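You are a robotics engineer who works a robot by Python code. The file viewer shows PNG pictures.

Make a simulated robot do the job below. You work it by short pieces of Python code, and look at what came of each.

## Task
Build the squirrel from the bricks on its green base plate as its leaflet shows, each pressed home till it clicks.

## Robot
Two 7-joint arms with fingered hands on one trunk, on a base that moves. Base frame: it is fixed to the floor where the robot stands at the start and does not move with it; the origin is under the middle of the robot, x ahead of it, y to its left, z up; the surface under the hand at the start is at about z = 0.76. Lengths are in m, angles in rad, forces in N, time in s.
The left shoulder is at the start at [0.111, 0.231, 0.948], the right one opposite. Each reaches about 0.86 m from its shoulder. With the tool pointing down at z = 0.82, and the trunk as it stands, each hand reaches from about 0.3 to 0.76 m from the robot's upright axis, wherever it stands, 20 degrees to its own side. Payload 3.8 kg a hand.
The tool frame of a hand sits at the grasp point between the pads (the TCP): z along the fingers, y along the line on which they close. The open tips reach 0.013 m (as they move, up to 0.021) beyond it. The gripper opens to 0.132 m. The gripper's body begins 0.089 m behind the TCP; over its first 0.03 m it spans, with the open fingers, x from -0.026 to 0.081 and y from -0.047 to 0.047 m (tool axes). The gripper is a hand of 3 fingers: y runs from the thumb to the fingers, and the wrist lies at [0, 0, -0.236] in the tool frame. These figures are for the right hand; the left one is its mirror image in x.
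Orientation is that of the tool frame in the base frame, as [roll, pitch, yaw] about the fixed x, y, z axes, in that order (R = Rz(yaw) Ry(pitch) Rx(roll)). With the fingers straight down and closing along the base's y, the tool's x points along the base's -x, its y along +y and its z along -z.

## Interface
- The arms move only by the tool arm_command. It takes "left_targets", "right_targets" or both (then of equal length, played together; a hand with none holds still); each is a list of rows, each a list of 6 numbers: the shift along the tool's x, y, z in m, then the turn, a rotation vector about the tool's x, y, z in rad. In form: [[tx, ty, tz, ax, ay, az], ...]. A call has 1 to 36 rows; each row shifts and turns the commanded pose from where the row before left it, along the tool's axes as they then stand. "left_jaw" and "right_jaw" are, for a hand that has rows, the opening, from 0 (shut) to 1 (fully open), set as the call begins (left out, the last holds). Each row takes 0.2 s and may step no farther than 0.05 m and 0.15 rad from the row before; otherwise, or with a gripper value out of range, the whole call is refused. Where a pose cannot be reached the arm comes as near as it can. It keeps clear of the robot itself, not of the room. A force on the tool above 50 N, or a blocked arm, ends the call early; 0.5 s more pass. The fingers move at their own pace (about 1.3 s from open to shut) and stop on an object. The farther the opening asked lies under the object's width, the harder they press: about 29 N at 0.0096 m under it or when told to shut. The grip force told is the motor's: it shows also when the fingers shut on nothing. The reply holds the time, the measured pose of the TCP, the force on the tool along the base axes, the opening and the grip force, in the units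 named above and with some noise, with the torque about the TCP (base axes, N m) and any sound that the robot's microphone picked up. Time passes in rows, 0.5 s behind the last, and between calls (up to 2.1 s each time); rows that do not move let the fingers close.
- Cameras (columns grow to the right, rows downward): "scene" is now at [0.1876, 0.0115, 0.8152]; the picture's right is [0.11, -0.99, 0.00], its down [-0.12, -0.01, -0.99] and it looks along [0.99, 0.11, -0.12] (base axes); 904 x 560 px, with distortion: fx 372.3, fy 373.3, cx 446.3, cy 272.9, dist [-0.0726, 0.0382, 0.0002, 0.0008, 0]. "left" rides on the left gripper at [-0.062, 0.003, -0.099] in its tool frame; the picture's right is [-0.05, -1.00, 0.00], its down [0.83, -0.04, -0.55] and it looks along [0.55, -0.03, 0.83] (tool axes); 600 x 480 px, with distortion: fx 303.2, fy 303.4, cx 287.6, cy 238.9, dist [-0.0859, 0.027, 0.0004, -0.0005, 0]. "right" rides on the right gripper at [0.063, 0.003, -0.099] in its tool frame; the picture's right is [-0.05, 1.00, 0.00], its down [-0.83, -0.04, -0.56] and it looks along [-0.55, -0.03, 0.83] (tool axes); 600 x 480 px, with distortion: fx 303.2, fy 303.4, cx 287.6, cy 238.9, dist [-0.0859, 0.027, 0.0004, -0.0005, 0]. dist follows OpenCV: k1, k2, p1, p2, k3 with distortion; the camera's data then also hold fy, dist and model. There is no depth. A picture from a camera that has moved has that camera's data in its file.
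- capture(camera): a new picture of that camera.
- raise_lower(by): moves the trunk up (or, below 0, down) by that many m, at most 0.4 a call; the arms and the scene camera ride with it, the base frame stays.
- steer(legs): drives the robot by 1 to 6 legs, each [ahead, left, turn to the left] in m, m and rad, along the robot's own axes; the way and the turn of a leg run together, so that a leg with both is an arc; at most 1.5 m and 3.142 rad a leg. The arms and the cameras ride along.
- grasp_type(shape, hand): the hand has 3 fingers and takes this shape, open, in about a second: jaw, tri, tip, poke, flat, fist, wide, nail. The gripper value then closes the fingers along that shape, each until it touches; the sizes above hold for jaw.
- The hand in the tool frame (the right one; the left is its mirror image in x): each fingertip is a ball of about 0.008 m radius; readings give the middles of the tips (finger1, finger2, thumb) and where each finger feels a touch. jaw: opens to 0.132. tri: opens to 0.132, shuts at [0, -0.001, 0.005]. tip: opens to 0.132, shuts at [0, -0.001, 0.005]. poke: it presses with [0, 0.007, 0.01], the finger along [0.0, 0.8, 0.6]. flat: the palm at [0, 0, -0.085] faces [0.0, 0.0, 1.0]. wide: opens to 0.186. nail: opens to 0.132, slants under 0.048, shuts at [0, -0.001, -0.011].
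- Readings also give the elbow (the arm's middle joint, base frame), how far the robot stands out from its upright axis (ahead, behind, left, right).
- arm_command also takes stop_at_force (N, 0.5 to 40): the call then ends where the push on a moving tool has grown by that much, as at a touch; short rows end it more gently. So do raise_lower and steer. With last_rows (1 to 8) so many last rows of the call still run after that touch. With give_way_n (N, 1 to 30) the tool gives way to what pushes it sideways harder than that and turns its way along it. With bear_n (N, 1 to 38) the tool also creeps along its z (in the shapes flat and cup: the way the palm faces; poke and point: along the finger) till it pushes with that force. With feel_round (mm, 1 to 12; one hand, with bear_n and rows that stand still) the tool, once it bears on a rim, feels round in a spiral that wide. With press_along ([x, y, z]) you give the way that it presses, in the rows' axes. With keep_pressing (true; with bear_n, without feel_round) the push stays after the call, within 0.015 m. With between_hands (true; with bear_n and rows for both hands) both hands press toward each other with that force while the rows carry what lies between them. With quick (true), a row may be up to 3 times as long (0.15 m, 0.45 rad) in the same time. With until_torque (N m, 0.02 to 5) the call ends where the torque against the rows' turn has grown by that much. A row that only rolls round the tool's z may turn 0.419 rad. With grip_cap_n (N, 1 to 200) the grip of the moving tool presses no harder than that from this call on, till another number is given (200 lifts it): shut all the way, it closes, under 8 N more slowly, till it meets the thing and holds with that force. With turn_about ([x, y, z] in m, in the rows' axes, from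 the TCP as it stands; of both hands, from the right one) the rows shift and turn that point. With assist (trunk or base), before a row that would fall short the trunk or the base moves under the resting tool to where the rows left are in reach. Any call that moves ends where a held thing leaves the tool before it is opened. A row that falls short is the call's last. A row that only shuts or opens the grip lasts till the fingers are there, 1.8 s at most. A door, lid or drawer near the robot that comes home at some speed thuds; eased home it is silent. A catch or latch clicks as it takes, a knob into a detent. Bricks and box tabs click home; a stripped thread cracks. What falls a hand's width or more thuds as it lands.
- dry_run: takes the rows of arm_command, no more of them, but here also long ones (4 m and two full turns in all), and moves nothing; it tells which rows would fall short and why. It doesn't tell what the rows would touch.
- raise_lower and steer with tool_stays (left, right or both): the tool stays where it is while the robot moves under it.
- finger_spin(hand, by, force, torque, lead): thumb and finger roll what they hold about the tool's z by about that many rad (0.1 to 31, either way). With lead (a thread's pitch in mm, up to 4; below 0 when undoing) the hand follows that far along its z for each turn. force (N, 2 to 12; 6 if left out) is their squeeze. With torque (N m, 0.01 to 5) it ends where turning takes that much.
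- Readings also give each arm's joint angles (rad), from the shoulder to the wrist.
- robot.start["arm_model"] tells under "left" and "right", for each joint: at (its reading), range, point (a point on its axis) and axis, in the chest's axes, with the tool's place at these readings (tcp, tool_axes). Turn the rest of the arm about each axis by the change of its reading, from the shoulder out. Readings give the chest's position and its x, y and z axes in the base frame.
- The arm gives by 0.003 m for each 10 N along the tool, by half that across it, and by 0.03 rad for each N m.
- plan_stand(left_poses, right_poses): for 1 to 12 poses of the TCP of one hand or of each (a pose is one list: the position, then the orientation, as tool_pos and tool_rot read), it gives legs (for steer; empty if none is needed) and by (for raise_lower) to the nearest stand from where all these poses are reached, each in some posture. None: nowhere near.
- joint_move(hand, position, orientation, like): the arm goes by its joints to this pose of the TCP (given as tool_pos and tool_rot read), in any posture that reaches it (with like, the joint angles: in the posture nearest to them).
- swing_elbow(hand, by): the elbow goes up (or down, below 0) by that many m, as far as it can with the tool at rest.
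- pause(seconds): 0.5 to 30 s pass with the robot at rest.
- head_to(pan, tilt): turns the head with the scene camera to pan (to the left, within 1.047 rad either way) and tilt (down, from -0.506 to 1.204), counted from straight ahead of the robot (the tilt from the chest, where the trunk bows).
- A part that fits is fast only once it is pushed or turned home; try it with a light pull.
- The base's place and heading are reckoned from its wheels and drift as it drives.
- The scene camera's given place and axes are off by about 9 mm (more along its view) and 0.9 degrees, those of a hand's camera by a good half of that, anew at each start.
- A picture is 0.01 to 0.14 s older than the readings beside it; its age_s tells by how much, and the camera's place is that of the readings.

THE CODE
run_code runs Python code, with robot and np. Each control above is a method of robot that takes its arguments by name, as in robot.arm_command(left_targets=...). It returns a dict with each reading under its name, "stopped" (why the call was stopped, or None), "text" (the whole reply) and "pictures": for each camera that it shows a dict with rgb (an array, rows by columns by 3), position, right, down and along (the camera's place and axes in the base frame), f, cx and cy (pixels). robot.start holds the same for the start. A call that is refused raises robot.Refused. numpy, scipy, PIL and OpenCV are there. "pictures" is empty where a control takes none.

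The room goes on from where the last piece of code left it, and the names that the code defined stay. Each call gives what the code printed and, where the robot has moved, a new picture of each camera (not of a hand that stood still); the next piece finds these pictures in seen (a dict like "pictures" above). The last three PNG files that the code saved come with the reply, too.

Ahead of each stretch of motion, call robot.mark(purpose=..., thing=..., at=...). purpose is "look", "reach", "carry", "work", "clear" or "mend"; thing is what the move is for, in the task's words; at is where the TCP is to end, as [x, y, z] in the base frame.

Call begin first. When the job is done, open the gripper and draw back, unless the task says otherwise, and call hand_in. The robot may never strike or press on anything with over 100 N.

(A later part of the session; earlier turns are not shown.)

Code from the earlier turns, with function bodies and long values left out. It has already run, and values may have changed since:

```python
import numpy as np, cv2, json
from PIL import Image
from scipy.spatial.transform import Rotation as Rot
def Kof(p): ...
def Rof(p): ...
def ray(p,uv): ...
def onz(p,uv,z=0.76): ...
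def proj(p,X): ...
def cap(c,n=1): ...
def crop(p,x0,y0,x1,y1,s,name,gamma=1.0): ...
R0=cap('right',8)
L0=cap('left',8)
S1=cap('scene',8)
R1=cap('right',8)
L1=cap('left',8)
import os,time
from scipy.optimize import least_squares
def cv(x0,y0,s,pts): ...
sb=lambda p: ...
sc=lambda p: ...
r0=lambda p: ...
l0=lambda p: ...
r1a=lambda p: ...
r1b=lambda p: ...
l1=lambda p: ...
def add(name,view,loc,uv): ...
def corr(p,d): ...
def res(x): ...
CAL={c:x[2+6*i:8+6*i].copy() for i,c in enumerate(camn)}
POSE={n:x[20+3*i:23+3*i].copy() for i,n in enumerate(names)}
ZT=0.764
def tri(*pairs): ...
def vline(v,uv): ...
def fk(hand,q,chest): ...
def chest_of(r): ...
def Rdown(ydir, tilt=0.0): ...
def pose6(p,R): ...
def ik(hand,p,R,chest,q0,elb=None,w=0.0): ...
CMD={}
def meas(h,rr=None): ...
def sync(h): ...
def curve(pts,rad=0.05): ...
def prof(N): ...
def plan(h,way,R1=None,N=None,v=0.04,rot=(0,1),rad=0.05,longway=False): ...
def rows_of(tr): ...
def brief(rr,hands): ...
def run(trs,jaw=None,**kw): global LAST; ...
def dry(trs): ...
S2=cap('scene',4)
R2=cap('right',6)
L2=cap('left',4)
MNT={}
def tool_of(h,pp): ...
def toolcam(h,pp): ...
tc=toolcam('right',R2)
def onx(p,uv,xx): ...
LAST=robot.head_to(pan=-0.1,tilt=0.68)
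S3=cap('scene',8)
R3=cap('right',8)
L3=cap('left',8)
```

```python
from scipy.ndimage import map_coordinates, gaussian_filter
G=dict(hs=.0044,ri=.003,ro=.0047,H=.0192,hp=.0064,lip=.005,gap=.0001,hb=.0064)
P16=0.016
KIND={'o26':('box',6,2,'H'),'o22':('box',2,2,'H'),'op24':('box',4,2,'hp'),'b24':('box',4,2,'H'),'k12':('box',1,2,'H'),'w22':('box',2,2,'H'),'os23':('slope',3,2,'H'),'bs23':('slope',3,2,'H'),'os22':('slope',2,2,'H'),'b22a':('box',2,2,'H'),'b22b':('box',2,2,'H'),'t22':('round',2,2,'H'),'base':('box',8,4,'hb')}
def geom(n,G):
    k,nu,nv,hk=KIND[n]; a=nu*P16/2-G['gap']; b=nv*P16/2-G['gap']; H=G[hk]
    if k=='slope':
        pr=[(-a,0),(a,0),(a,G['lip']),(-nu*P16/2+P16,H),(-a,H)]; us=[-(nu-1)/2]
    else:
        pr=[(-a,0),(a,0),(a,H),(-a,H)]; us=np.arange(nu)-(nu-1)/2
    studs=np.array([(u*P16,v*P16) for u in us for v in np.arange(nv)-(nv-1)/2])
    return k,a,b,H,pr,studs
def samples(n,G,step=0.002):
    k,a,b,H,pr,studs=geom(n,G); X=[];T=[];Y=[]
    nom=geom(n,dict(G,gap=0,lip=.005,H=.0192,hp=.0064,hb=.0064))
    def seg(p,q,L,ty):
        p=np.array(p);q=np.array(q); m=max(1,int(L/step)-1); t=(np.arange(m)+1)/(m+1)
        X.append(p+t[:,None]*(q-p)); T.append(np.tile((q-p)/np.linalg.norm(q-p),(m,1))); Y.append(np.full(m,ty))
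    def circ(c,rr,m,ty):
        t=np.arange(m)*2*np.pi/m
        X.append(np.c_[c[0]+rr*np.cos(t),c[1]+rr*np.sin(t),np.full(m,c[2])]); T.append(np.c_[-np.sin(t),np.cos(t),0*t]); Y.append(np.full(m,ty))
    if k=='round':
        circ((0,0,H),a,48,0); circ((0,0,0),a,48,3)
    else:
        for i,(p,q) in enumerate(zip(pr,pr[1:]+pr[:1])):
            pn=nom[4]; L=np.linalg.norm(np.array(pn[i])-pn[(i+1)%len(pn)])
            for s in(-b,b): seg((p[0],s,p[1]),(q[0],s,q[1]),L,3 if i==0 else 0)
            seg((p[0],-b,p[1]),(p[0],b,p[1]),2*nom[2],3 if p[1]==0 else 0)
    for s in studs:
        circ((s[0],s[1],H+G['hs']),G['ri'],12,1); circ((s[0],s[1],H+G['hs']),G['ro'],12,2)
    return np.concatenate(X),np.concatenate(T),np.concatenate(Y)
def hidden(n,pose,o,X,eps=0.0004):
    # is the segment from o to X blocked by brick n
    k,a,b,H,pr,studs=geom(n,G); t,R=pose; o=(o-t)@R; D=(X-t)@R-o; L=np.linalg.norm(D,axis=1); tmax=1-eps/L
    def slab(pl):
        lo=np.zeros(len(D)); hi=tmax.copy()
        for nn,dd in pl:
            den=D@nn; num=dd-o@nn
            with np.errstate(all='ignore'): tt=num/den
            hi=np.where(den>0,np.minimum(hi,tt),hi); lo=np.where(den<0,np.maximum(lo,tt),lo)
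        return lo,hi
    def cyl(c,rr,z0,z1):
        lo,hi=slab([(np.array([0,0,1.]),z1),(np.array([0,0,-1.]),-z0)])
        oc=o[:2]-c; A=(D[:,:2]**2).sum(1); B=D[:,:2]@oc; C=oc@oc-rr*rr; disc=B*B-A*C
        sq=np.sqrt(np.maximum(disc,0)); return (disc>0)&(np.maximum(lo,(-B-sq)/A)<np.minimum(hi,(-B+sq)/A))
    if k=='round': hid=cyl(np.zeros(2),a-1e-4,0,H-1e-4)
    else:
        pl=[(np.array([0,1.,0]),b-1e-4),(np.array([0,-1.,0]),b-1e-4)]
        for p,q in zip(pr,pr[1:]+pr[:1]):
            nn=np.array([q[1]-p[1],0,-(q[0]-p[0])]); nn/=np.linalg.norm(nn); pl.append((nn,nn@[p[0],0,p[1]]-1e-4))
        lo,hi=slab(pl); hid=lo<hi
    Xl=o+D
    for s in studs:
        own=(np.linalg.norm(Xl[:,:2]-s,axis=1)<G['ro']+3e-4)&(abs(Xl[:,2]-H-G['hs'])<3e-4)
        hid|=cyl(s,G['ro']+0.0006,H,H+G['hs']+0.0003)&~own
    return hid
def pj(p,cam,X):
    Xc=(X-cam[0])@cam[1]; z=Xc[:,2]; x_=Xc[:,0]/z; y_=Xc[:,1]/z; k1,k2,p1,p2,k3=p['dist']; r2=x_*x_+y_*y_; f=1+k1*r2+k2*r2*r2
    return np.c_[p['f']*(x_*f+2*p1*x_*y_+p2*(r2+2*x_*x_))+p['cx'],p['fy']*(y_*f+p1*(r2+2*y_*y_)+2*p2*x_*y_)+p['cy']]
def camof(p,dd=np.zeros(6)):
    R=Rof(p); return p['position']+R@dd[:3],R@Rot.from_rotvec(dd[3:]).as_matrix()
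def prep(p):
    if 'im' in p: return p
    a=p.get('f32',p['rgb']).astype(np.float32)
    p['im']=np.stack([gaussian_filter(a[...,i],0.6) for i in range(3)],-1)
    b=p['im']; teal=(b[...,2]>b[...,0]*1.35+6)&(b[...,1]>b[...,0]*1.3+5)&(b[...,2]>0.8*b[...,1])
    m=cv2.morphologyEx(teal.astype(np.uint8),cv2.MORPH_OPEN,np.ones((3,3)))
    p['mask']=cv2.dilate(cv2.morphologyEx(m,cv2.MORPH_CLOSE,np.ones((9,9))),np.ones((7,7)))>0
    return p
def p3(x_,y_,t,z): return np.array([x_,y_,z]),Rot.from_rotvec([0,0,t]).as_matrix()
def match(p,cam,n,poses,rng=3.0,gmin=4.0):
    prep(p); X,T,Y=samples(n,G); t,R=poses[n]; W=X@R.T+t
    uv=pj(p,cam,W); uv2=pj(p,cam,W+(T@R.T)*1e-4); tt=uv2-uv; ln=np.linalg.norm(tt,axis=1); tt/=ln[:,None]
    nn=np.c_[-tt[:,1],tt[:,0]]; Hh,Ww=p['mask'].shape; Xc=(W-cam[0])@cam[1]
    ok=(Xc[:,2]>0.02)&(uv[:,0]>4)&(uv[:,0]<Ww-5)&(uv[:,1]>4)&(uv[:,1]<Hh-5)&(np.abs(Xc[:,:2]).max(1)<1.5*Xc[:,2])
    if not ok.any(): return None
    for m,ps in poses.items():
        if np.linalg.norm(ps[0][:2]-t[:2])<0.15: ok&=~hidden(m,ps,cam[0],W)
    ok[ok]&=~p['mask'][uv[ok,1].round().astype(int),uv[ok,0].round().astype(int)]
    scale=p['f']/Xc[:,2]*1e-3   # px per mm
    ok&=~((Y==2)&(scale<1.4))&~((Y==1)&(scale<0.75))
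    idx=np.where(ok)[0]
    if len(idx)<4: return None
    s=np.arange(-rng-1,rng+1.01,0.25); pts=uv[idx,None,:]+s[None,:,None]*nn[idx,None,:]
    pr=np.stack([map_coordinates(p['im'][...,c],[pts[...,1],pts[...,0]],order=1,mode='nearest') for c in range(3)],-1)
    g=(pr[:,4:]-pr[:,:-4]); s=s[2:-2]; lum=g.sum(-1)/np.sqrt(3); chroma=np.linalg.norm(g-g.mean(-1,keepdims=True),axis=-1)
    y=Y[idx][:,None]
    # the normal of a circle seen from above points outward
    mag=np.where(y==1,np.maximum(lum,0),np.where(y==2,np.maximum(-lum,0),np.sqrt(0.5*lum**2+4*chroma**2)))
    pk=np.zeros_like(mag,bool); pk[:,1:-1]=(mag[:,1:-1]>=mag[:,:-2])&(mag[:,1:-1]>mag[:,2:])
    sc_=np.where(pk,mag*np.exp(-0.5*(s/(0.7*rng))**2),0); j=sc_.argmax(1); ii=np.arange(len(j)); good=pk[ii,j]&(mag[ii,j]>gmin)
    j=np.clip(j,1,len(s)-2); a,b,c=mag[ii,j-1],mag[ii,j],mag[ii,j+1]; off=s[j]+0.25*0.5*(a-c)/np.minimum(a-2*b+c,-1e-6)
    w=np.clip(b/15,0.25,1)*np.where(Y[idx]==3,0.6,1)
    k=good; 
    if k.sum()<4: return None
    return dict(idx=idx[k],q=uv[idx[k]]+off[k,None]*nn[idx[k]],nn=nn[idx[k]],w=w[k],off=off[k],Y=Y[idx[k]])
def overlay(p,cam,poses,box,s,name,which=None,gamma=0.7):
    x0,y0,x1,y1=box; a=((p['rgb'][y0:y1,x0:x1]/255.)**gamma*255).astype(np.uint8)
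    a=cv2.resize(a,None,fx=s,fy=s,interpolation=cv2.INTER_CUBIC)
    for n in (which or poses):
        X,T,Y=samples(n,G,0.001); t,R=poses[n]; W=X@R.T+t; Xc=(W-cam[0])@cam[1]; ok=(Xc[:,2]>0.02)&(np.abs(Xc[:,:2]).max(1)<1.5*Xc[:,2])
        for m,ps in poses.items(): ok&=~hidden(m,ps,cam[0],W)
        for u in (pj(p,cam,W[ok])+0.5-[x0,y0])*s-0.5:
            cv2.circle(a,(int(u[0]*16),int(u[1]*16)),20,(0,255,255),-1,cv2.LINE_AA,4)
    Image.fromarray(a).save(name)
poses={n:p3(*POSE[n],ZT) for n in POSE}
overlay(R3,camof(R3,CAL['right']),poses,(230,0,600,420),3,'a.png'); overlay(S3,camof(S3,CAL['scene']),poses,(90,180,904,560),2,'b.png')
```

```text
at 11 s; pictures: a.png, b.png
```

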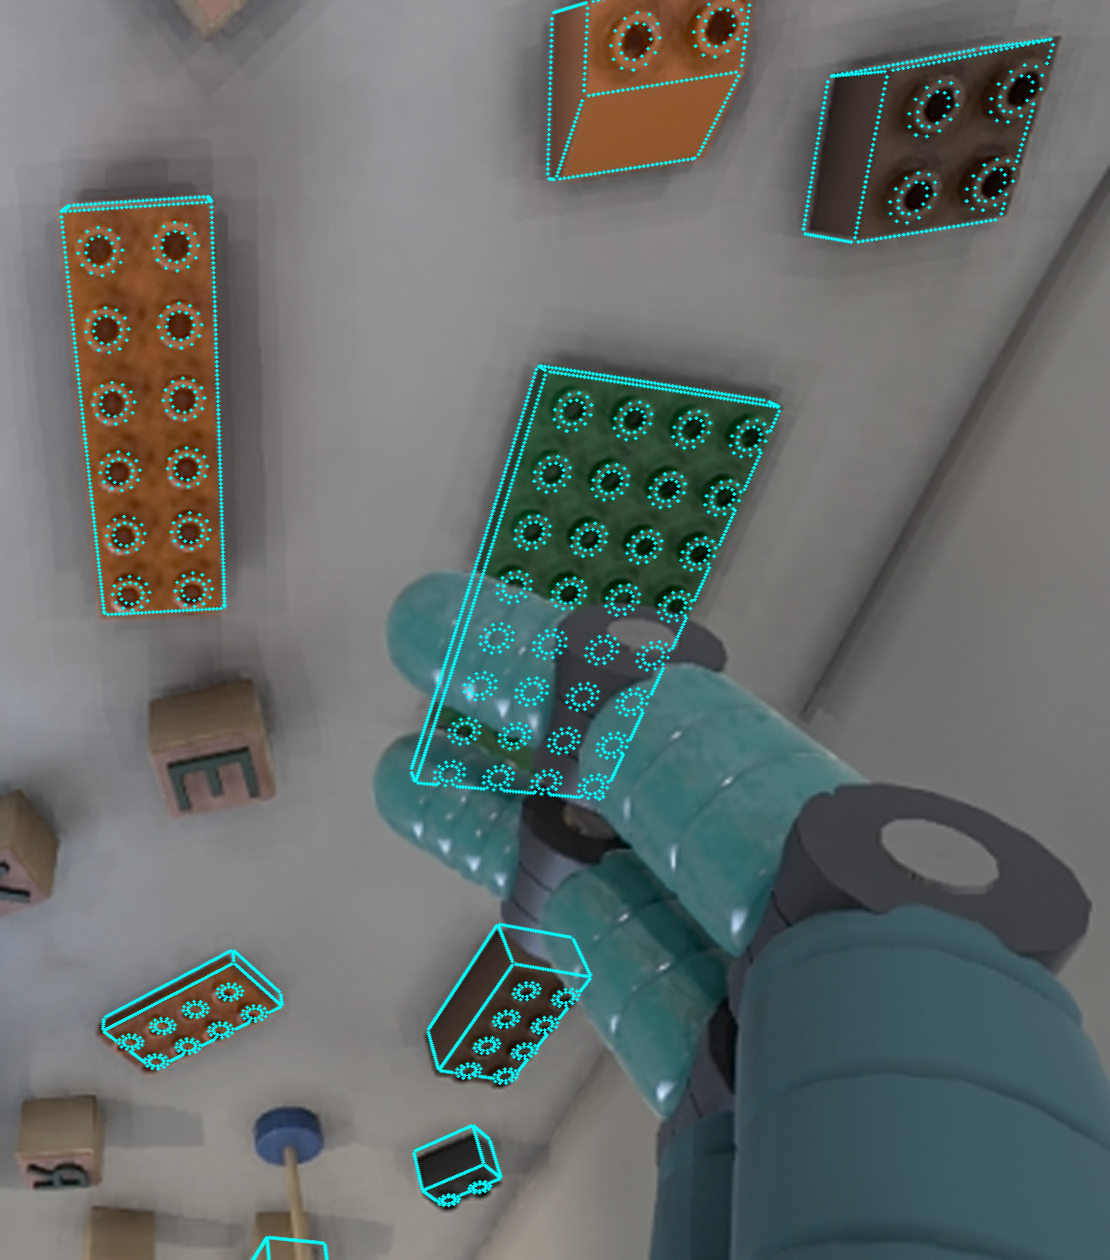

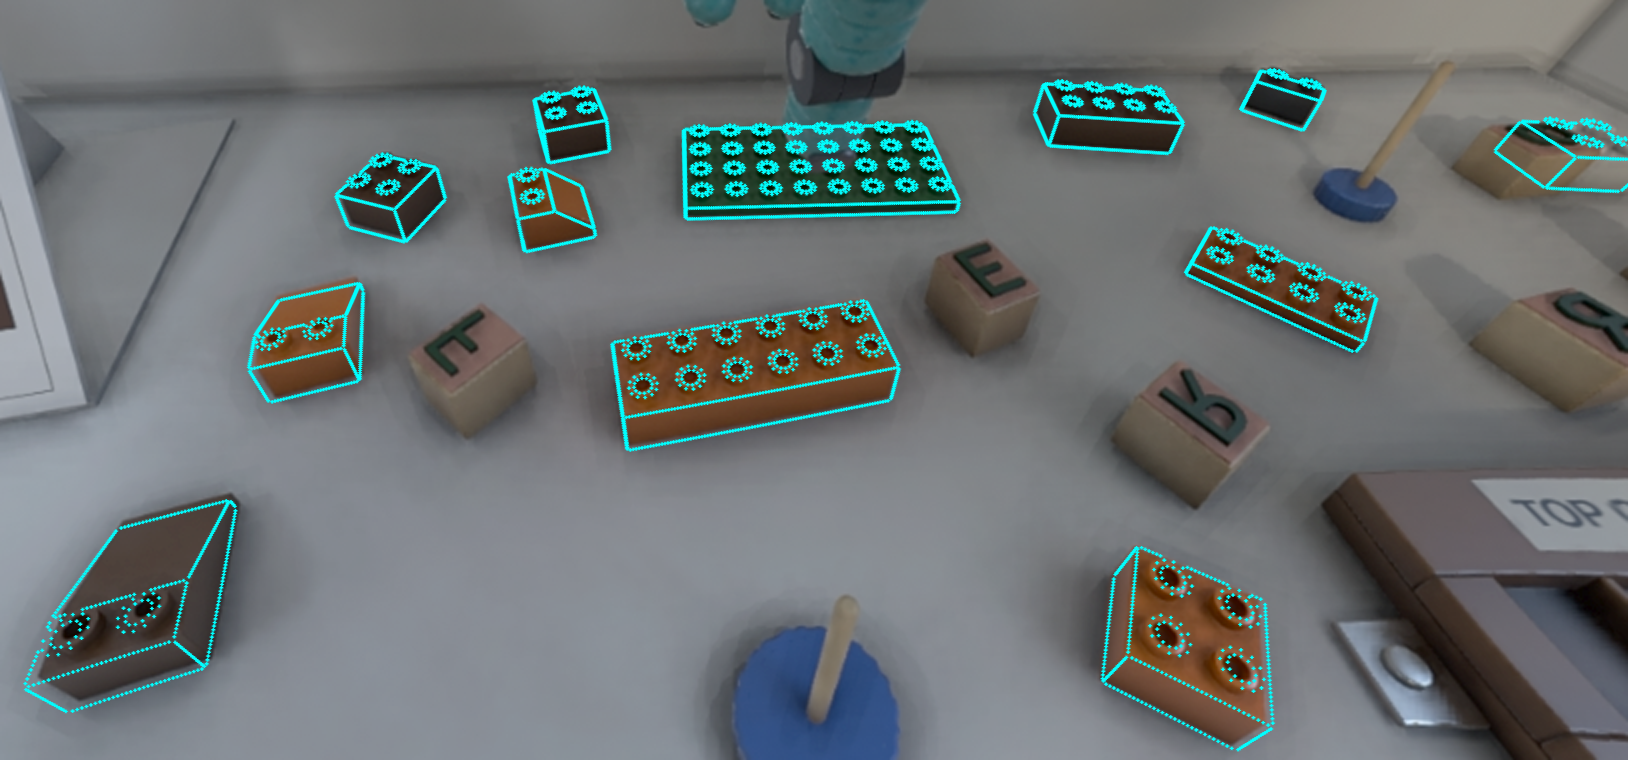

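```python
PAR={}   # name -> [value, prior mean, prior sigma]
def setp(k,v,sig,mean=None):
    v=np.array(v,float).ravel(); PAR[k]=[v.copy(),v.copy() if mean is None else np.array(mean,float)*np.ones_like(v),np.array(sig,float)*np.ones_like(v)]
setp('cal:scene',CAL['scene'],[.007,.007,.015,.01,.01,.01],0)
for h in('left','right'): setp('cal:'+h,CAL[h],[.003,.003,.005,.006,.006,.006],0)
setp('zt',[ZT],.005); setp('stand',[0,0,0],[.005,.005,.01])
GK=['hs','ri','ro','H','hp','lip','gap','hb']; setp('G',[G[k] for k in GK],[.001,.001,.001,.0003,.001,.002,.0003,.001])
for n in POSE: setp('tab:'+n,POSE[n],[.02,.02,.3])
VW={}
def addview(k,p,cam,objs,stand=False,skip=(),sig=(.0006,.002)):
    VW[k]=dict(p=prep(p),cam=cam,objs=dict(objs),stand=stand,skip=set(skip)); setp('v:'+k,np.zeros(6),[sig[0]]*3+[sig[1]]*3)
# place in the model: column of the middle (nose 0 .. tail 7), levels in bricks and plates, turn against the plate's u (tail) direction
SLOT={'o26':(4.5,0,0,0),'os22':(0.5,0,0,np.pi),'b24':(5.5,1,0,0),'w22':(2.5,1,0,0),'op24':(2.5,2,0,0),'b22b':(6.5,2,0,0),'t22':(1.5,2,1,0),'o22':(3.5,2,1,0),'b22a':(6.5,3,0,0),'os23':(3,3,1,np.pi),'k12':(4,4,1,0),'bs23':(7,4,0,np.pi*0)}
def val(k): return PAR[k][0]
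def Gof(): return dict(zip(GK,val('G')))
def slotpose(n,basekey='tab:base'):
    g=Gof(); t,R=p3(*val(basekey),val('zt')[0]); c,nb,npl,th=SLOT[n]
    return t+R@[(c-3.5)*P16,0,g['hb']+nb*g['H']+npl*g['hp']],R@Rot.from_rotvec([0,0,th]).as_matrix()
def vcam(k):
    v=VW[k]; c,R=camof(v['p'],val('cal:'+v['cam'])); e=val('v:'+k); c=c+e[:3]; R=Rot.from_rotvec(e[3:]).as_matrix()@R
    if v['stand']:
        s=val('stand'); Rs=Rot.from_rotvec([0,0,s[2]]).as_matrix(); c=Rs@c+[s[0],s[1],0]; R=Rs@R
    return c,R
def vtool(k):
    v=VW[k]; c,R=vcam(k); h=v['cam']; e=val('cal:'+h); Rm=MNT[h][1]; cm=MNT[h][0]+Rm@e[:3]; Rm=Rm@Rot.from_rotvec(e[3:]).as_matrix()
    Rt=R@Rm.T; return c-Rt@cm,Rt
def opose(k,n):
    key=VW[k]['objs'][n]
    if key.startswith('tab:'): return p3(*val(key),val('zt')[0])
    if key.startswith('mod:'): return slotpose(n,'tab:'+key[4:])
    e=val(key); t,R=e[:3],Rot.from_rotvec(e[3:]).as_matrix()
    if key.startswith('free:'): return t,R
    pt,Rt=vtool(k); return pt+Rt@t,Rt@R
def deps(k,n):
    v=VW[k]; key=v['objs'][n]; o=['cal:'+v['cam'],'v:'+k,'G','zt']+(['stand'] if v['stand'] else [])
    return o+['tab:'+key[4:] if key.startswith('mod:') else key]
_sc={}
def samp_c(n):
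    key=(n,tuple(val('G')))
    if key not in _sc:
        if len(_sc)>500: _sc.clear()
        _sc[key]=samples(n,Gof())[0]
    return _sc[key]
def rblock(k,n,m):
    t,R=opose(k,n); uv=pj(VW[k]['p'],vcam(k),samp_c(n)[m['idx']]@R.T+t)
    return ((uv-m['q'])*m['nn']).sum(1)
def ba(vks,free,rngs=(4,3,2,1.5),sig=0.8,verbose=True,only=None):
    free=[f for f in free]; off={}; N=0
    for f in free: off[f]=N; N+=len(val(f))
    for rng in rngs:
        G.update(Gof()); M=[]
        for k in vks:
            ps={n:opose(k,n) for n in VW[k]['objs']}; cam=vcam(k)
            for n in ps:
                if n in VW[k]['skip'] or (only and n not in only): continue
                m=match(VW[k]['p'],cam,n,ps,rng)
                if m: M.append((k,n,m))
        for it in range(3):
            A=np.zeros((N,N)); b=np.zeros(N)
            for k,n,m in M:
                r0_=rblock(k,n,m); cols=[];J=[]
                for f in deps(k,n):
                    if f not in off: continue
                    v=PAR[f][0]
                    for i in range(len(v)):
                        old=v[i]; v[i]=old+1e-6; J.append((rblock(k,n,m)-r0_)/1e-6); v[i]=old; cols.append(off[f]+i)
                if not cols: continue
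                J=np.array(J).T; w=m['w']/(1+(r0_/(0.3*rng))**2)/sig**2
                A[np.ix_(cols,cols)]+=J.T@(J*w[:,None]); b[cols]-=J.T@(w*r0_)
            for f in free:
                v,mu,sg=PAR[f]; ii=off[f]+np.arange(len(v)); A[ii,ii]+=1/sg**2; b[ii]-=(v-mu)/sg**2
            dx=np.linalg.solve(A,b)
            for f in free: PAR[f][0]+=dx[off[f]:off[f]+len(val(f))]
    G.update(Gof()); C=np.sqrt(np.diag(np.linalg.inv(A)))
    if verbose:
        print(' '.join('%s/%s:%d,%.2f'%(k,n,len(m['w']),np.median(abs(rblock(k,n,m)))) for k,n,m in M))
        for f in free: print(f,(val(f)*1000).round(1),'+-',(C[off[f]:off[f]+len(val(f))]*1000).round(1))
    return M
def show(k,box=None,s=3,name='a.png',which=None,gamma=0.7):
    p=VW[k]['p']; box=box or (0,0,p['rgb'].shape[1],p['rgb'].shape[0])
    overlay(p,vcam(k),{n:opose(k,n) for n in VW[k]['objs']},box,s,name,which,gamma)
ontab={n:'tab:'+n for n in POSE}
addview('S1',S1,'scene',ontab,True,['w22']); addview('S2',S2,'scene',ontab,True,['w22','base','b24','op24','o26']); addview('S3',S3,'scene',ontab,False,['w22'])
addview('R0',R0,'right',ontab,True,['k12','os22','os23','b22a','bs23','t22']); addview('R1',R1,'right',ontab,True,['b22a','os23','t22']); addview('R2',R2,'right',ontab,True,[n for n in POSE if n not in('o26','base')]); addview('R3',R3,'right',ontab,False,['w22','o22'])
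addview('L0',L0,'left',ontab,True); addview('L1',L1,'left',ontab,True); addview('L2',L2,'left',ontab,True,[n for n in POSE if n!='t22']); addview('L3',L3,'left',ontab,False,[n for n in POSE if n!='t22'])
t0=time.time()
M=ba(list(VW),[k for k in PAR if k!='G'],rngs=(6,4,3),verbose=False)
M=ba(list(VW),list(PAR),rngs=(2,1.5)); print(time.time()-t0)
show('R3',(230,0,600,230),4); show('S3',(90,180,904,560),2,'b.png')
```

```text
S1/o26:313,0.21 S1/o22:151,0.22 S1/op24:194,0.24 S1/b24:119,0.22 S1/k12:70,0.23 S1/os23:133,0.22 S1/bs23:145,0.19 S1/os22:112,0.33 S1/b22a:68,0.16 S1/b22b:79,0.23 S1/t22:89,0.20 S1/base:205,0.21 S2/o22:151,0.22 S2/k12:69,0.23 S2/os23:134,0.22 S2/bs23:144,0.19 S2/os22:112,0.23 S2/b22a:66,0.16 S2/b22b:79,0.22 S2/t22:92,0.26 S3/o26:438,0.17 S3/o22:200,0.20 S3/op24:217,0.17 S3/b24:199,0.19 S3/k12:94,0.16 S3/os23:172,0.17 S3/bs23:157,0.22 S3/os22:111,0.18 S3/b22a:124,0.27 S3/b22b:136,0.26 S3/base:506,0.24 R0/o26:216,0.23 R0/o22:153,0.18 R0/op24:147,0.18 R0/b24:124,0.21 R0/w22:74,0.37 R0/b22b:71,0.19 R0/base:209,0.23 R1/o26:183,0.26 R1/o22:111,0.36 R1/op24:144,0.28 R1/b24:116,0.18 R1/k12:66,0.17 R1/w22:80,0.41 R1/bs23:93,0.19 R1/os22:101,0.14 R1/b22b:95,0.20 R1/base:258,0.26 R2/o26:362,0.18 R2/base:88,0.15 R3/o26:397,0.24 R3/op24:204,0.19 R3/b24:176,0.22 R3/k12:95,0.18 R3/os22:107,0.23 R3/b22b:187,0.22 R3/base:357,0.20 L0/o26:296,0.18 L0/o22:154,0.16 L0/os23:70,0.25 L0/bs23:155,0.21 L0/t22:103,0.18 L1/o26:155,0.20 L1/o22:110,0.23 L1/op24:116,0.22 L1/os23:103,0.27 L1/bs23:137,0.23 L1/t22:54,0.17 L2/t22:72,0.23 L3/t22:105,0.22
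cal:scene [-8.4  3.5 19.3 -2.5 -3.8 -2.4] +- [0.8 2.  1.5 1.2 1.8 1.5]
cal:left [ 1.8  1.4 -4.9 -7.7 -2.7 -6.1] +- [0.7 1.5 2.  2.3 1.8 1.8]
cal:right [-0.7 -3.   2.   8.1  5.8  2.4] +- [0.6 1.4 2.  1.2 1.4 1.6]
zt [765.9] +- [2.4]
stand [ 2.  -0.5 -0. ] +- [0.6 0.9 1.5]
G [ 4.5  2.7  4.6 18.7  5.9  6.5  0.3  5.8] +- [0.  0.  0.  0.1 0.1 0.1 0.  0.1]
tab:o26 [ 593.   -33.6 1680.2] +- [0.7 0.7 2.1]
tab:o22 [ 491.8 -136.7  985.9] +- [0.7 0.7 3.6]
tab:op24 [ 616.5 -261.1  722.2] +- [0.9 0.7 3.8]
tab:b24 [ 735.9 -245.3 1356.2] +- [0.9 0.7 5. ]
tab:k12 [ 746.5 -357.7 -816.2] +- [ 1.   0.8 14. ]
tab:w22 [ 680.7 -462.5 1506. ] +- [ 1.3  0.8 17.5]
tab:os23 [629.7 132.6 270. ] +- [0.7 0.7 4.2]
tab:bs23 [535.8 149.  212.2] +- [0.7 0.7 3.7]
tab:os22 [  692.1    43.5 -1350.1] +- [0.7 0.7 5.2]
tab:b22a [ 706.8  119.  1143.1] +- [ 0.7  0.7 13. ]
tab:b22b [ 756.9   38.4 1800.2] +- [0.7 0.7 4.3]
tab:t22 [472.7 390.8 412.5] +- [0.9 0.8 7.6]
tab:base [ 716.   -80.9 1509. ] +- [0.7 0.7 2.2]
v:S1 [ 0.2 -0.1  0.   0.4 -0.3 -0.4] +- [0.4 0.4 0.4 1.2 1.2 1.3]
v:S2 [-0.   0.   0.   0.1 -0.4 -0.2] +- [0.4 0.4 0.4 1.2 1.2 1.3]
v:S3 [-0.1  0.2 -0.  -0.3  0.8  0.8] +- [0.5 0.5 0.4 1.2 1.2 1.5]
v:R0 [-0.3  0.1  0.2  1.2 -0.8  0.4] +- [0.5 0.5 0.4 1.2 1.3 1.2]
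v:R1 [ 0.4 -0.  -0.5  0.1 -0.1 -0.6] +- [0.5 0.5 0.5 1.3 1.3 1.2]
v:R2 [ 0.1  0.3  0.2  0.6  0.8 -0.5] +- [0.5 0.5 0.5 1.5 1.4 1.4]
v:R3 [-0.2 -0.1 -0.   1.  -0.1  0.8] +- [0.5 0.5 0.4 1.2 1.3 1.5]
v:L0 [-0.1 -0.2 -0.2  0.5 -0.1 -0.3] +- [0.5 0.5 0.4 1.4 1.5 1.4]
v:L1 [-0.1 -0.1  0.4  0.   1.7  0.8] +- [0.6 0.5 0.5 1.4 1.5 1.4]
v:L2 [-0.1 -0.  -0.1 -0.2  0.7  0. ] +- [0.5 0.5 0.6 1.8 1.7 1.9]
v:L3 [ 0.3 -0.1 -0.  -0.4 -1.1 -0.2] +- [0.5 0.5 0.6 1.8 1.8 2. ]
15.446205615997314
at 11 s; pictures: a.png, b.png
```

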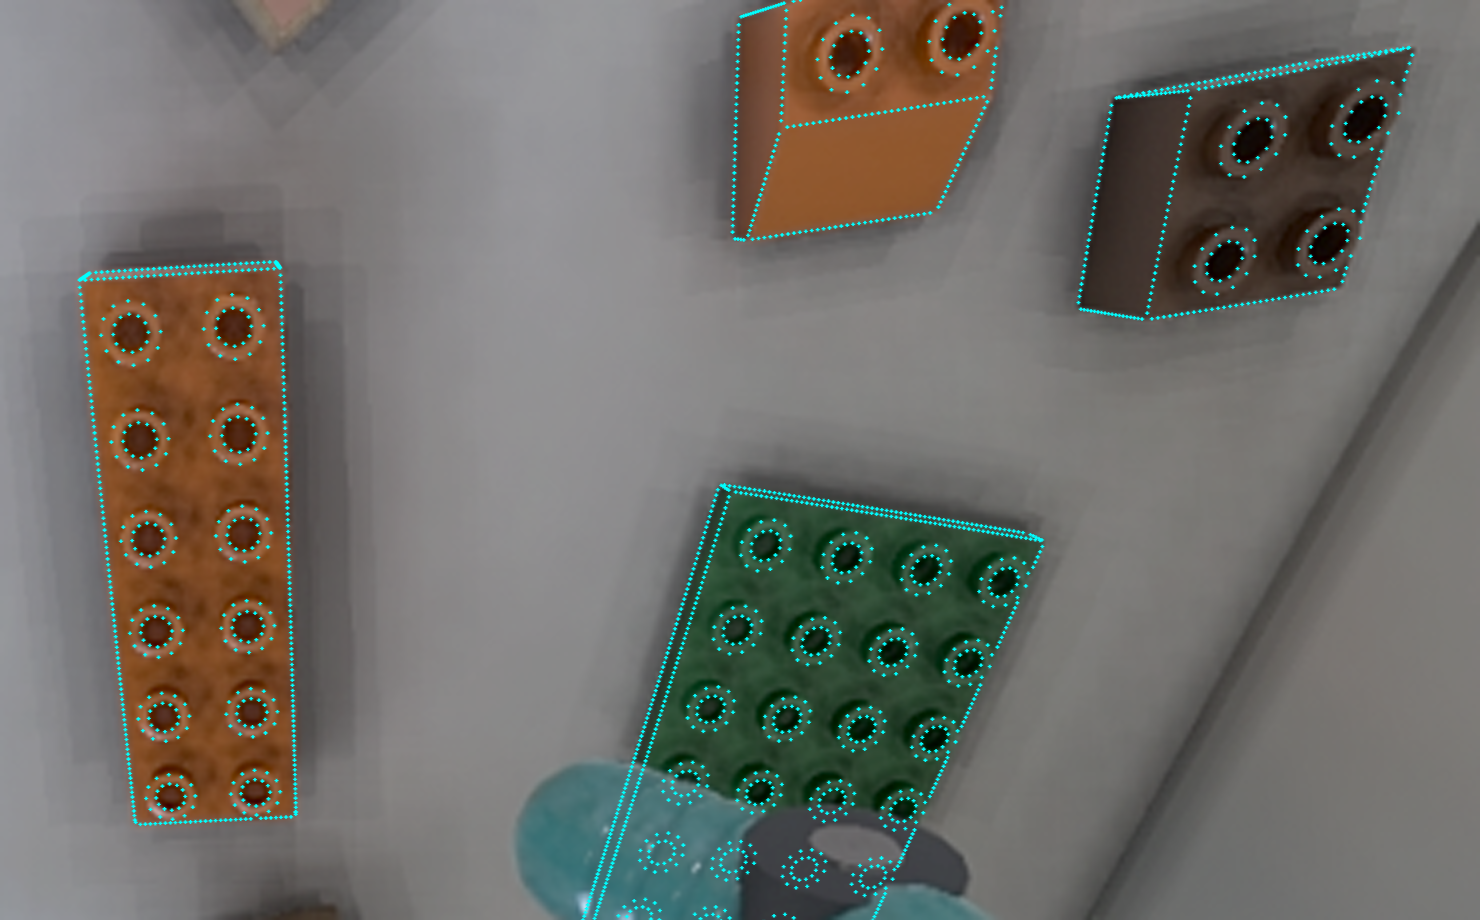

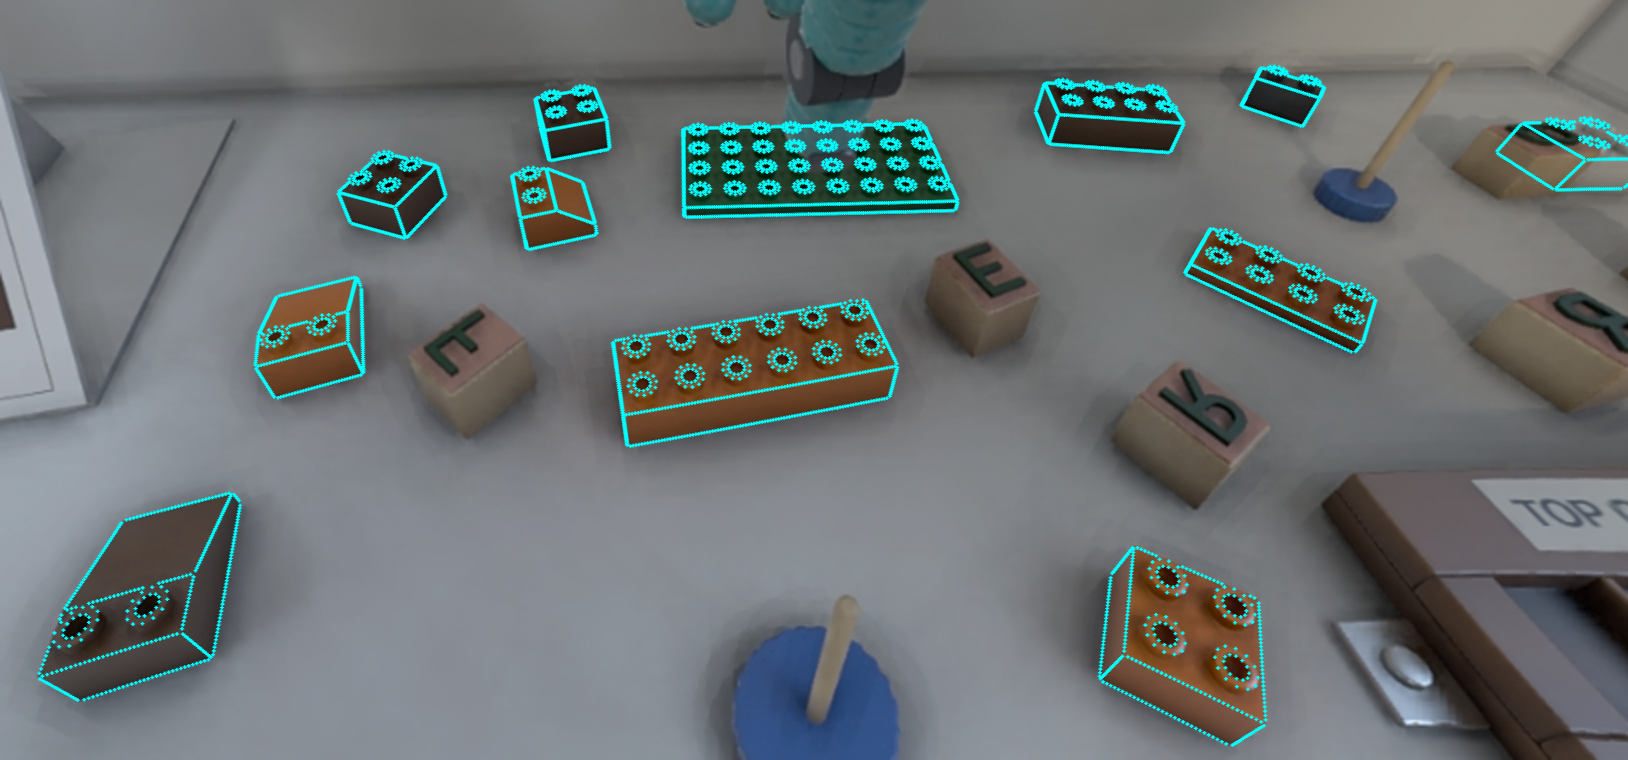

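```python
def mount(h):
    e=val('cal:'+h); Rm=MNT[h][1]; return MNT[h][0]+Rm@e[:3],Rm@Rot.from_rotvec(e[3:]).as_matrix()
def ballring(p,cam,c,rb,m=60):
    v=np.array(c)-cam[0]; L=np.linalg.norm(v); v/=L; a=np.cross(v,[0,0,1.]) if abs(v[2])<.99 else np.array([1.,0,0]); a/=np.linalg.norm(a); b=np.cross(v,a)
    t=np.arange(m)*2*np.pi/m; rr_=rb*np.sqrt(1-(rb/L)**2)
    return pj(p,cam,np.array(c)-v*rb*rb/L+rr_*(np.cos(t)[:,None]*a+np.sin(t)[:,None]*b))
def drawballs(p,h,tips,box,s):
    x0,y0,x1,y1=box; a=cv2.resize(((p['rgb'][y0:y1,x0:x1]/255.)**.7*255).astype(np.uint8),None,fx=s,fy=s,interpolation=cv2.INTER_CUBIC)
    for c in tips:
        for u in (ballring(p,mount(h),c,.008)+.5-[x0,y0])*s-.5: cv2.circle(a,(int(u[0]*16),int(u[1]*16)),20,(255,0,0),-1,cv2.LINE_AA,4)
    return a
Image.fromarray(np.vstack([drawballs(R0,'right',robot.start['right_fingertips'],(50,170,550,300),3),drawballs(R3,'right',LAST['right_fingertips'],(50,170,550,300),3),drawballs(L0,'left',robot.start['left_fingertips'],(50,160,550,290),3),drawballs(L3,'left',LAST['left_fingertips'],(50,160,550,290),3)])).save('a.png')
print(mount('right')[0],mount('left')[0])
```

```text
[ 0.0636  0.0028 -0.0957] [-0.0641  0.0018 -0.1043]
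at 11 s; pictures: a.png
```

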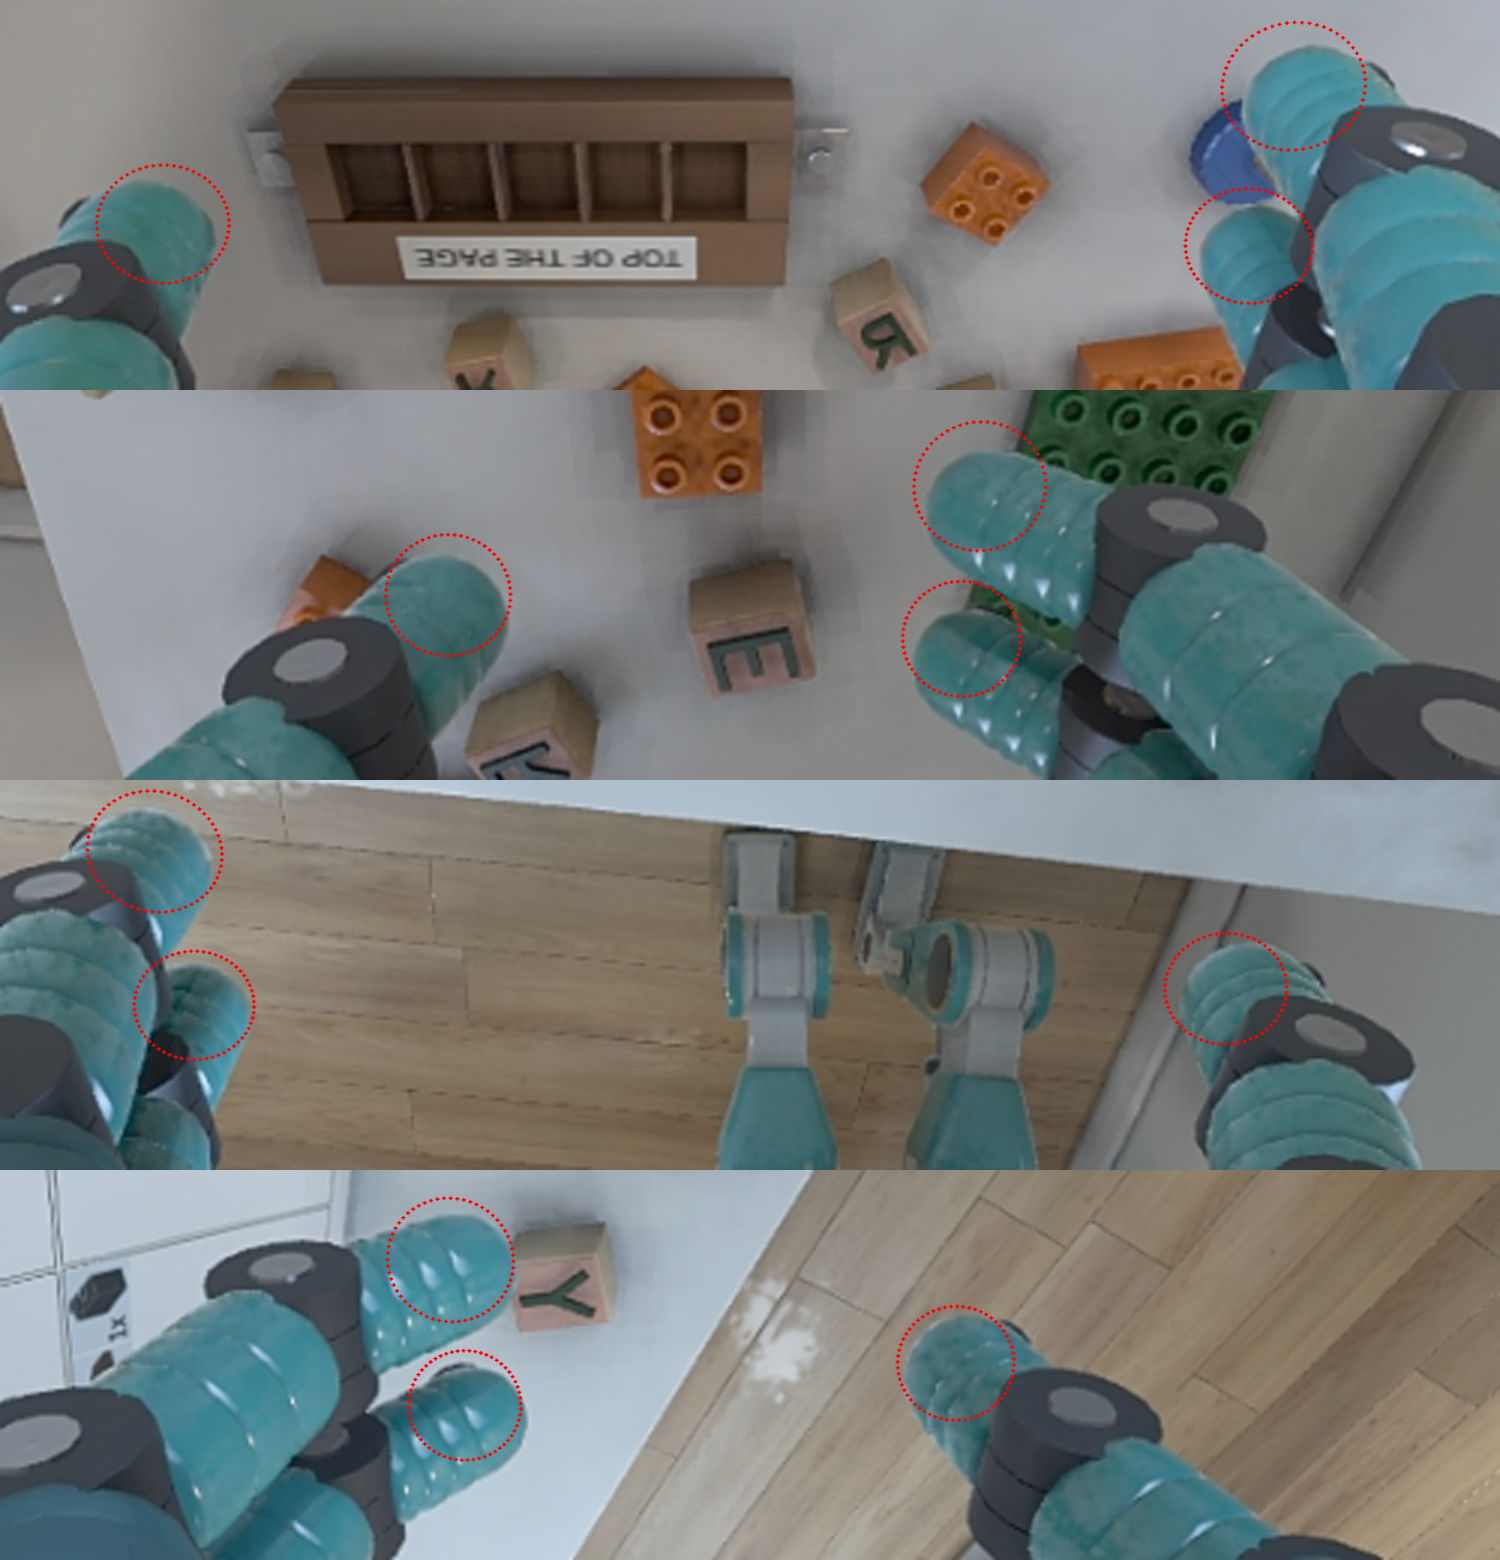

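```python
def ballpts(p,h,c,cam,dirang,rng=6,rb=.0075,span=85):
    prep(p); ring=ballring(p,cam,c,rb,90); ctr=ring.mean(0); nn=ring-ctr; nn/=np.linalg.norm(nn,axis=1)[:,None]
    ang=np.degrees(np.arctan2(nn[:,1],nn[:,0])); ok=abs((ang-dirang+180)%360-180)<span
    s=np.arange(-rng,rng+.01,.25); pts=ring[ok,None]+s[None,:,None]*nn[ok,None]
    pr=np.stack([map_coordinates(p['im'][...,k],[pts[...,1],pts[...,0]],order=1) for k in range(3)],-1)
    te=(pr[...,1]+pr[...,2])/2-pr[...,0]; g=te[:,:-4]-te[:,4:]; j=g.argmax(1)
    return ring[ok]+s[2:-2][j][:,None]*nn[ok]
sets={'right':[(R0,robot.start['right_fingertips'],[-135,-140,-45]),(R3,LAST['right_fingertips'],[-150,-150,-40])],
      'left':[(L0,robot.start['left_fingertips'],[-45,-40,-135]),(L3,LAST['left_fingertips'],[-25,-25,-130])]}
for h in sets:
    c0,Rm=mount(h); dlt=np.array([0,0,.004,.0075])
    for it in range(3):
        pts=[(p,np.array(c),ballpts(p,h,c,(c0+dlt[:3],Rm),a,6 if it==0 else 4,dlt[3],65)) for p,tips,angs in sets[h] for c,a in zip(tips,angs)]
        def f(dl):
            o=[]
            for p,c,q in pts:
                pp=dict(p); pp['right'],pp['down'],pp['along']=Rm.T; dd=ray(pp,q); v=c-(c0+dl[:3])
                o+=list((np.linalg.norm(np.cross(dd,v),axis=1)-dl[3])*1000)
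            return o
        s=least_squares(f,dlt,loss='soft_l1',f_scale=.3,x_scale=1e-3); dlt=s.x
    print(h,dlt*1000,c0+dlt[:3],np.std(s.fun))
    k=0
    for p,c,q in pts: print('   ',c,np.mean(s.fun[k:k+len(q)]).round(2),np.std(s.fun[k:k+len(q)]).round(2)); k+=len(q)
```

```text
right [ 0.9247 -0.3674  4.4378  7.5187] [ 0.0646  0.0025 -0.0913] 0.46644761600690193
    [0.0121 0.0738 0.0052] -0.33 0.14
    [-0.0123  0.0744  0.0047] 0.5 0.32
    [-0.0001 -0.0744  0.0036] 0.37 0.57
    [0.0119 0.0339 0.0061] -0.13 0.26
    [-0.0117  0.034   0.0063] -0.14 0.35
    [ 0.0003 -0.0349  0.0045] 0.14 0.35
left [0.2623 0.6786 4.8388 8.441 ] [-0.0638  0.0025 -0.0995] 0.45486630358193886
    [-0.0123  0.0741  0.0054] -0.73 0.37
    [0.012  0.0748 0.0049] 0.27 0.26
    [-0.0001 -0.0751  0.0043] -0.09 0.24
    [-0.0121  0.0338  0.004 ] -0.15 0.35
    [0.0117 0.0345 0.0053] -0.1 0.4
    [ 0.0001 -0.0353  0.0048] 0.28 0.13
at 11 s; pictures: none, as the robot has not moved
```

```python
def here(h):
    pp=robot.capture(camera=h)['pictures'][h]; CMD[h]=tool_of(h,pp); return CMD[h]
def line(h,dv,n,R=None):
    p,R0_=CMD[h]; return [(p+np.array(dv)*i/n,R0_) for i in range(n+1)]
def join(*trs):
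    out=list(trs[0])
    for t in trs[1:]: out+=list(t[1:])
    return out
print(here('right')[0])
bx,by,bt=val('tab:o26')
robot.mark(purpose="reach", thing="orange 2x6 brick", at=[float(bx),float(by),0.78])
rr=run({'right':plan('right',[[bx,by,0.86],[bx,by,0.782]],Rdown(bt-np.pi/2),v=0.03,rot=(0,.6))})
print(here('right')[0])
R4=cap('right',6); S4=cap('scene',4)
addview('R4',R4,'right',ontab,False,[n for n in POSE if n not in('o26','base')])
M=ba(['R4'],['v:R4'],rngs=(5,3,2)); show('R4',None,2)
```

```text
[ 0.598  -0.0374  0.9008]
t 13.2 stopped: None | chest [0.2177, -0.0015, 1.1613] robot [0.2143, 0.0004, -0.004] out [0.448, 0.28, 0.623, 0.377]
  right [ 0.593  -0.0338  0.7911] d_cmd mm [ 0.  -0.2  9.1] deg [0.1  1.14 0.22] F [-0.3, -2.4, 23.4] T [-0.11, 0.84, 0.12] open 0.0516 grip 0.1
   q [1.587, 0.648, -1.574, 1.862, 1.372, -1.262, 1.464] elbow [0.5719, -0.3163, 1.1239] tips [[0.0119, 0.0339, 0.0061], [-0.0117, 0.034, 0.0063], [-0.0004, -0.0336, 0.0028]]
  >> right_touch: [-, -, [0.0003, -0.0347, 0.0109]]
  >> right joints allow a turn about the tool's z of: [1.571, -4.538]
[ 0.5921 -0.0327  0.7912]
R4/o26:10,0.82 R4/base:272,0.25
v:R4 [ 0.  -0.8 -0.1 -1.8 -0.8  0.1] +- [0.2 0.2 0.3 1.1 1.4 1.1]
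at 13 s; pictures: scene, right, a.png
```

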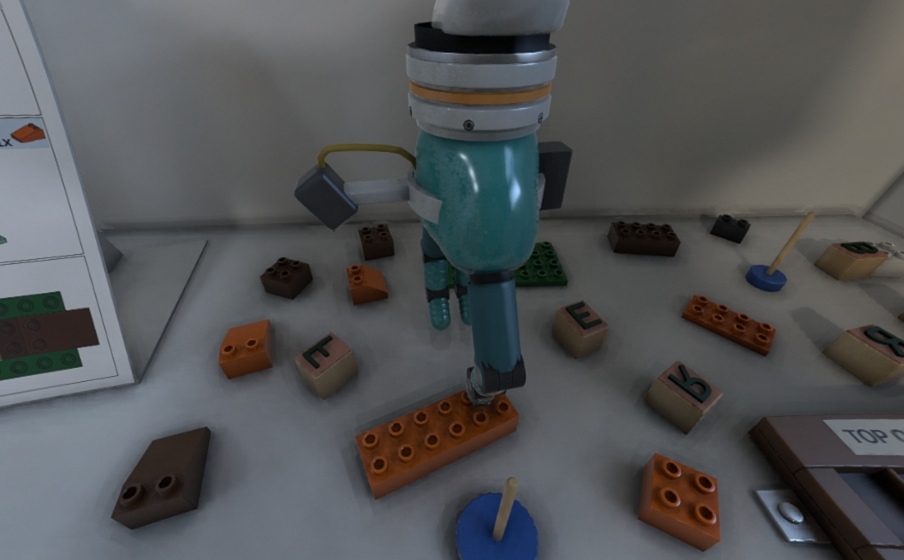

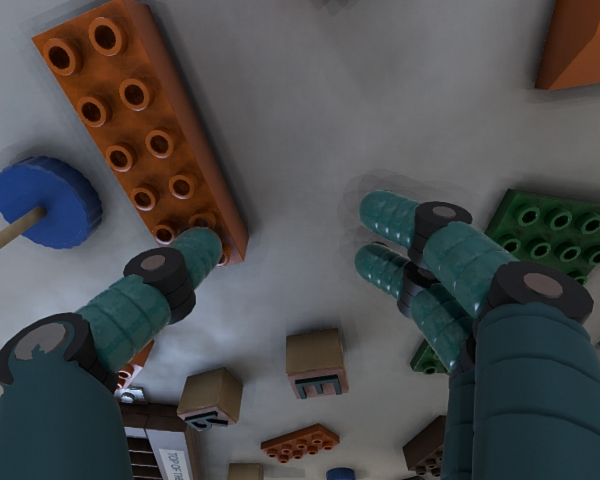

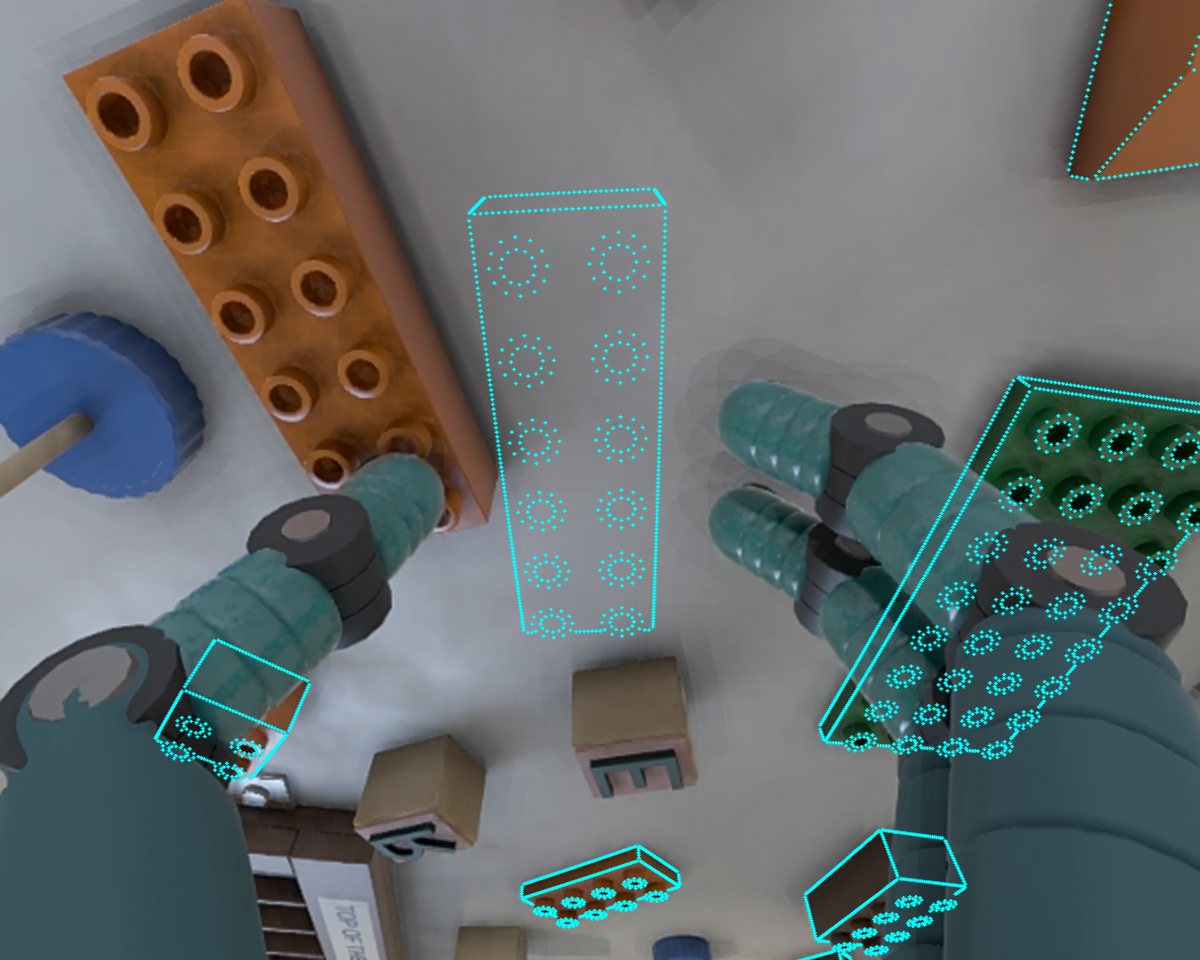

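```python
q=onz(dict(R4,position=vcam('R4')[0],right=vcam('R4')[1][:,0],down=vcam('R4')[1][:,1],along=vcam('R4')[1][:,2]),cv(0,0,2,[(120,113),(211,72),(288,397),(363,371)]),val('zt')[0]+.0233)
u=(q[0]+q[1]-q[2]-q[3])/2; u/=np.linalg.norm(u); c=(q[0]+q[1])/2-u*0.04
setp('tab:o26n',[c[0],c[1],np.arctan2(u[1],u[0])],[.02,.02,.3])
ontab['o26']='tab:o26n'; VW['R4']['objs']['o26']='tab:o26n'; VW['R4']['skip']={'w22','o22','t22','k12','b24'}
addview('S4',S4,'scene',ontab,False,['w22','base'])
M=ba(['R4','S4'],['v:R4','v:S4','tab:o26n'],rngs=(5,3,2)); show('R4',None,2); show('S4',(90,180,904,560),2,'b.png')
pt,Rt=vtool('R4'); t,R=opose('R4','o26')
print('touch in brick frame',(pt+Rt@[0.0003,-0.0347,0.0109]-t)@R,'ball',(pt+Rt@[-0.0004,-0.0336,0.0028]-t)@R)
print(np.abs(S4['f32']-S3['f32'])[180:560,560:904].max())
```

```text
R4/o26:376,0.38 R4/op24:205,0.18 R4/os22:30,0.41 R4/base:275,0.24 S4/o26:431,0.23 S4/o22:199,0.20 S4/op24:219,0.19 S4/b24:203,0.20 S4/k12:84,0.15 S4/os23:170,0.20 S4/bs23:152,0.21 S4/os22:113,0.18 S4/b22a:123,0.22 S4/b22b:137,0.25
v:R4 [-0.4 -0.9 -0.2 -1.3 -2.7  1.4] +- [0.1 0.1 0.1 0.3 0.6 0.3]
v:S4 [-0.4  0.2  0.1 -0.2  0.5  0.8] +- [0.1 0.1 0.1 0.3 0.4 0.2]
tab:o26n [ 543.   -10.3 1926.5] +- [0.  0.1 0.9]
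touch in brick frame [-0.0303 -0.004   0.0148] ball [-0.0313 -0.005   0.0229]
174.625
at 13 s; pictures: a.png, b.png
```

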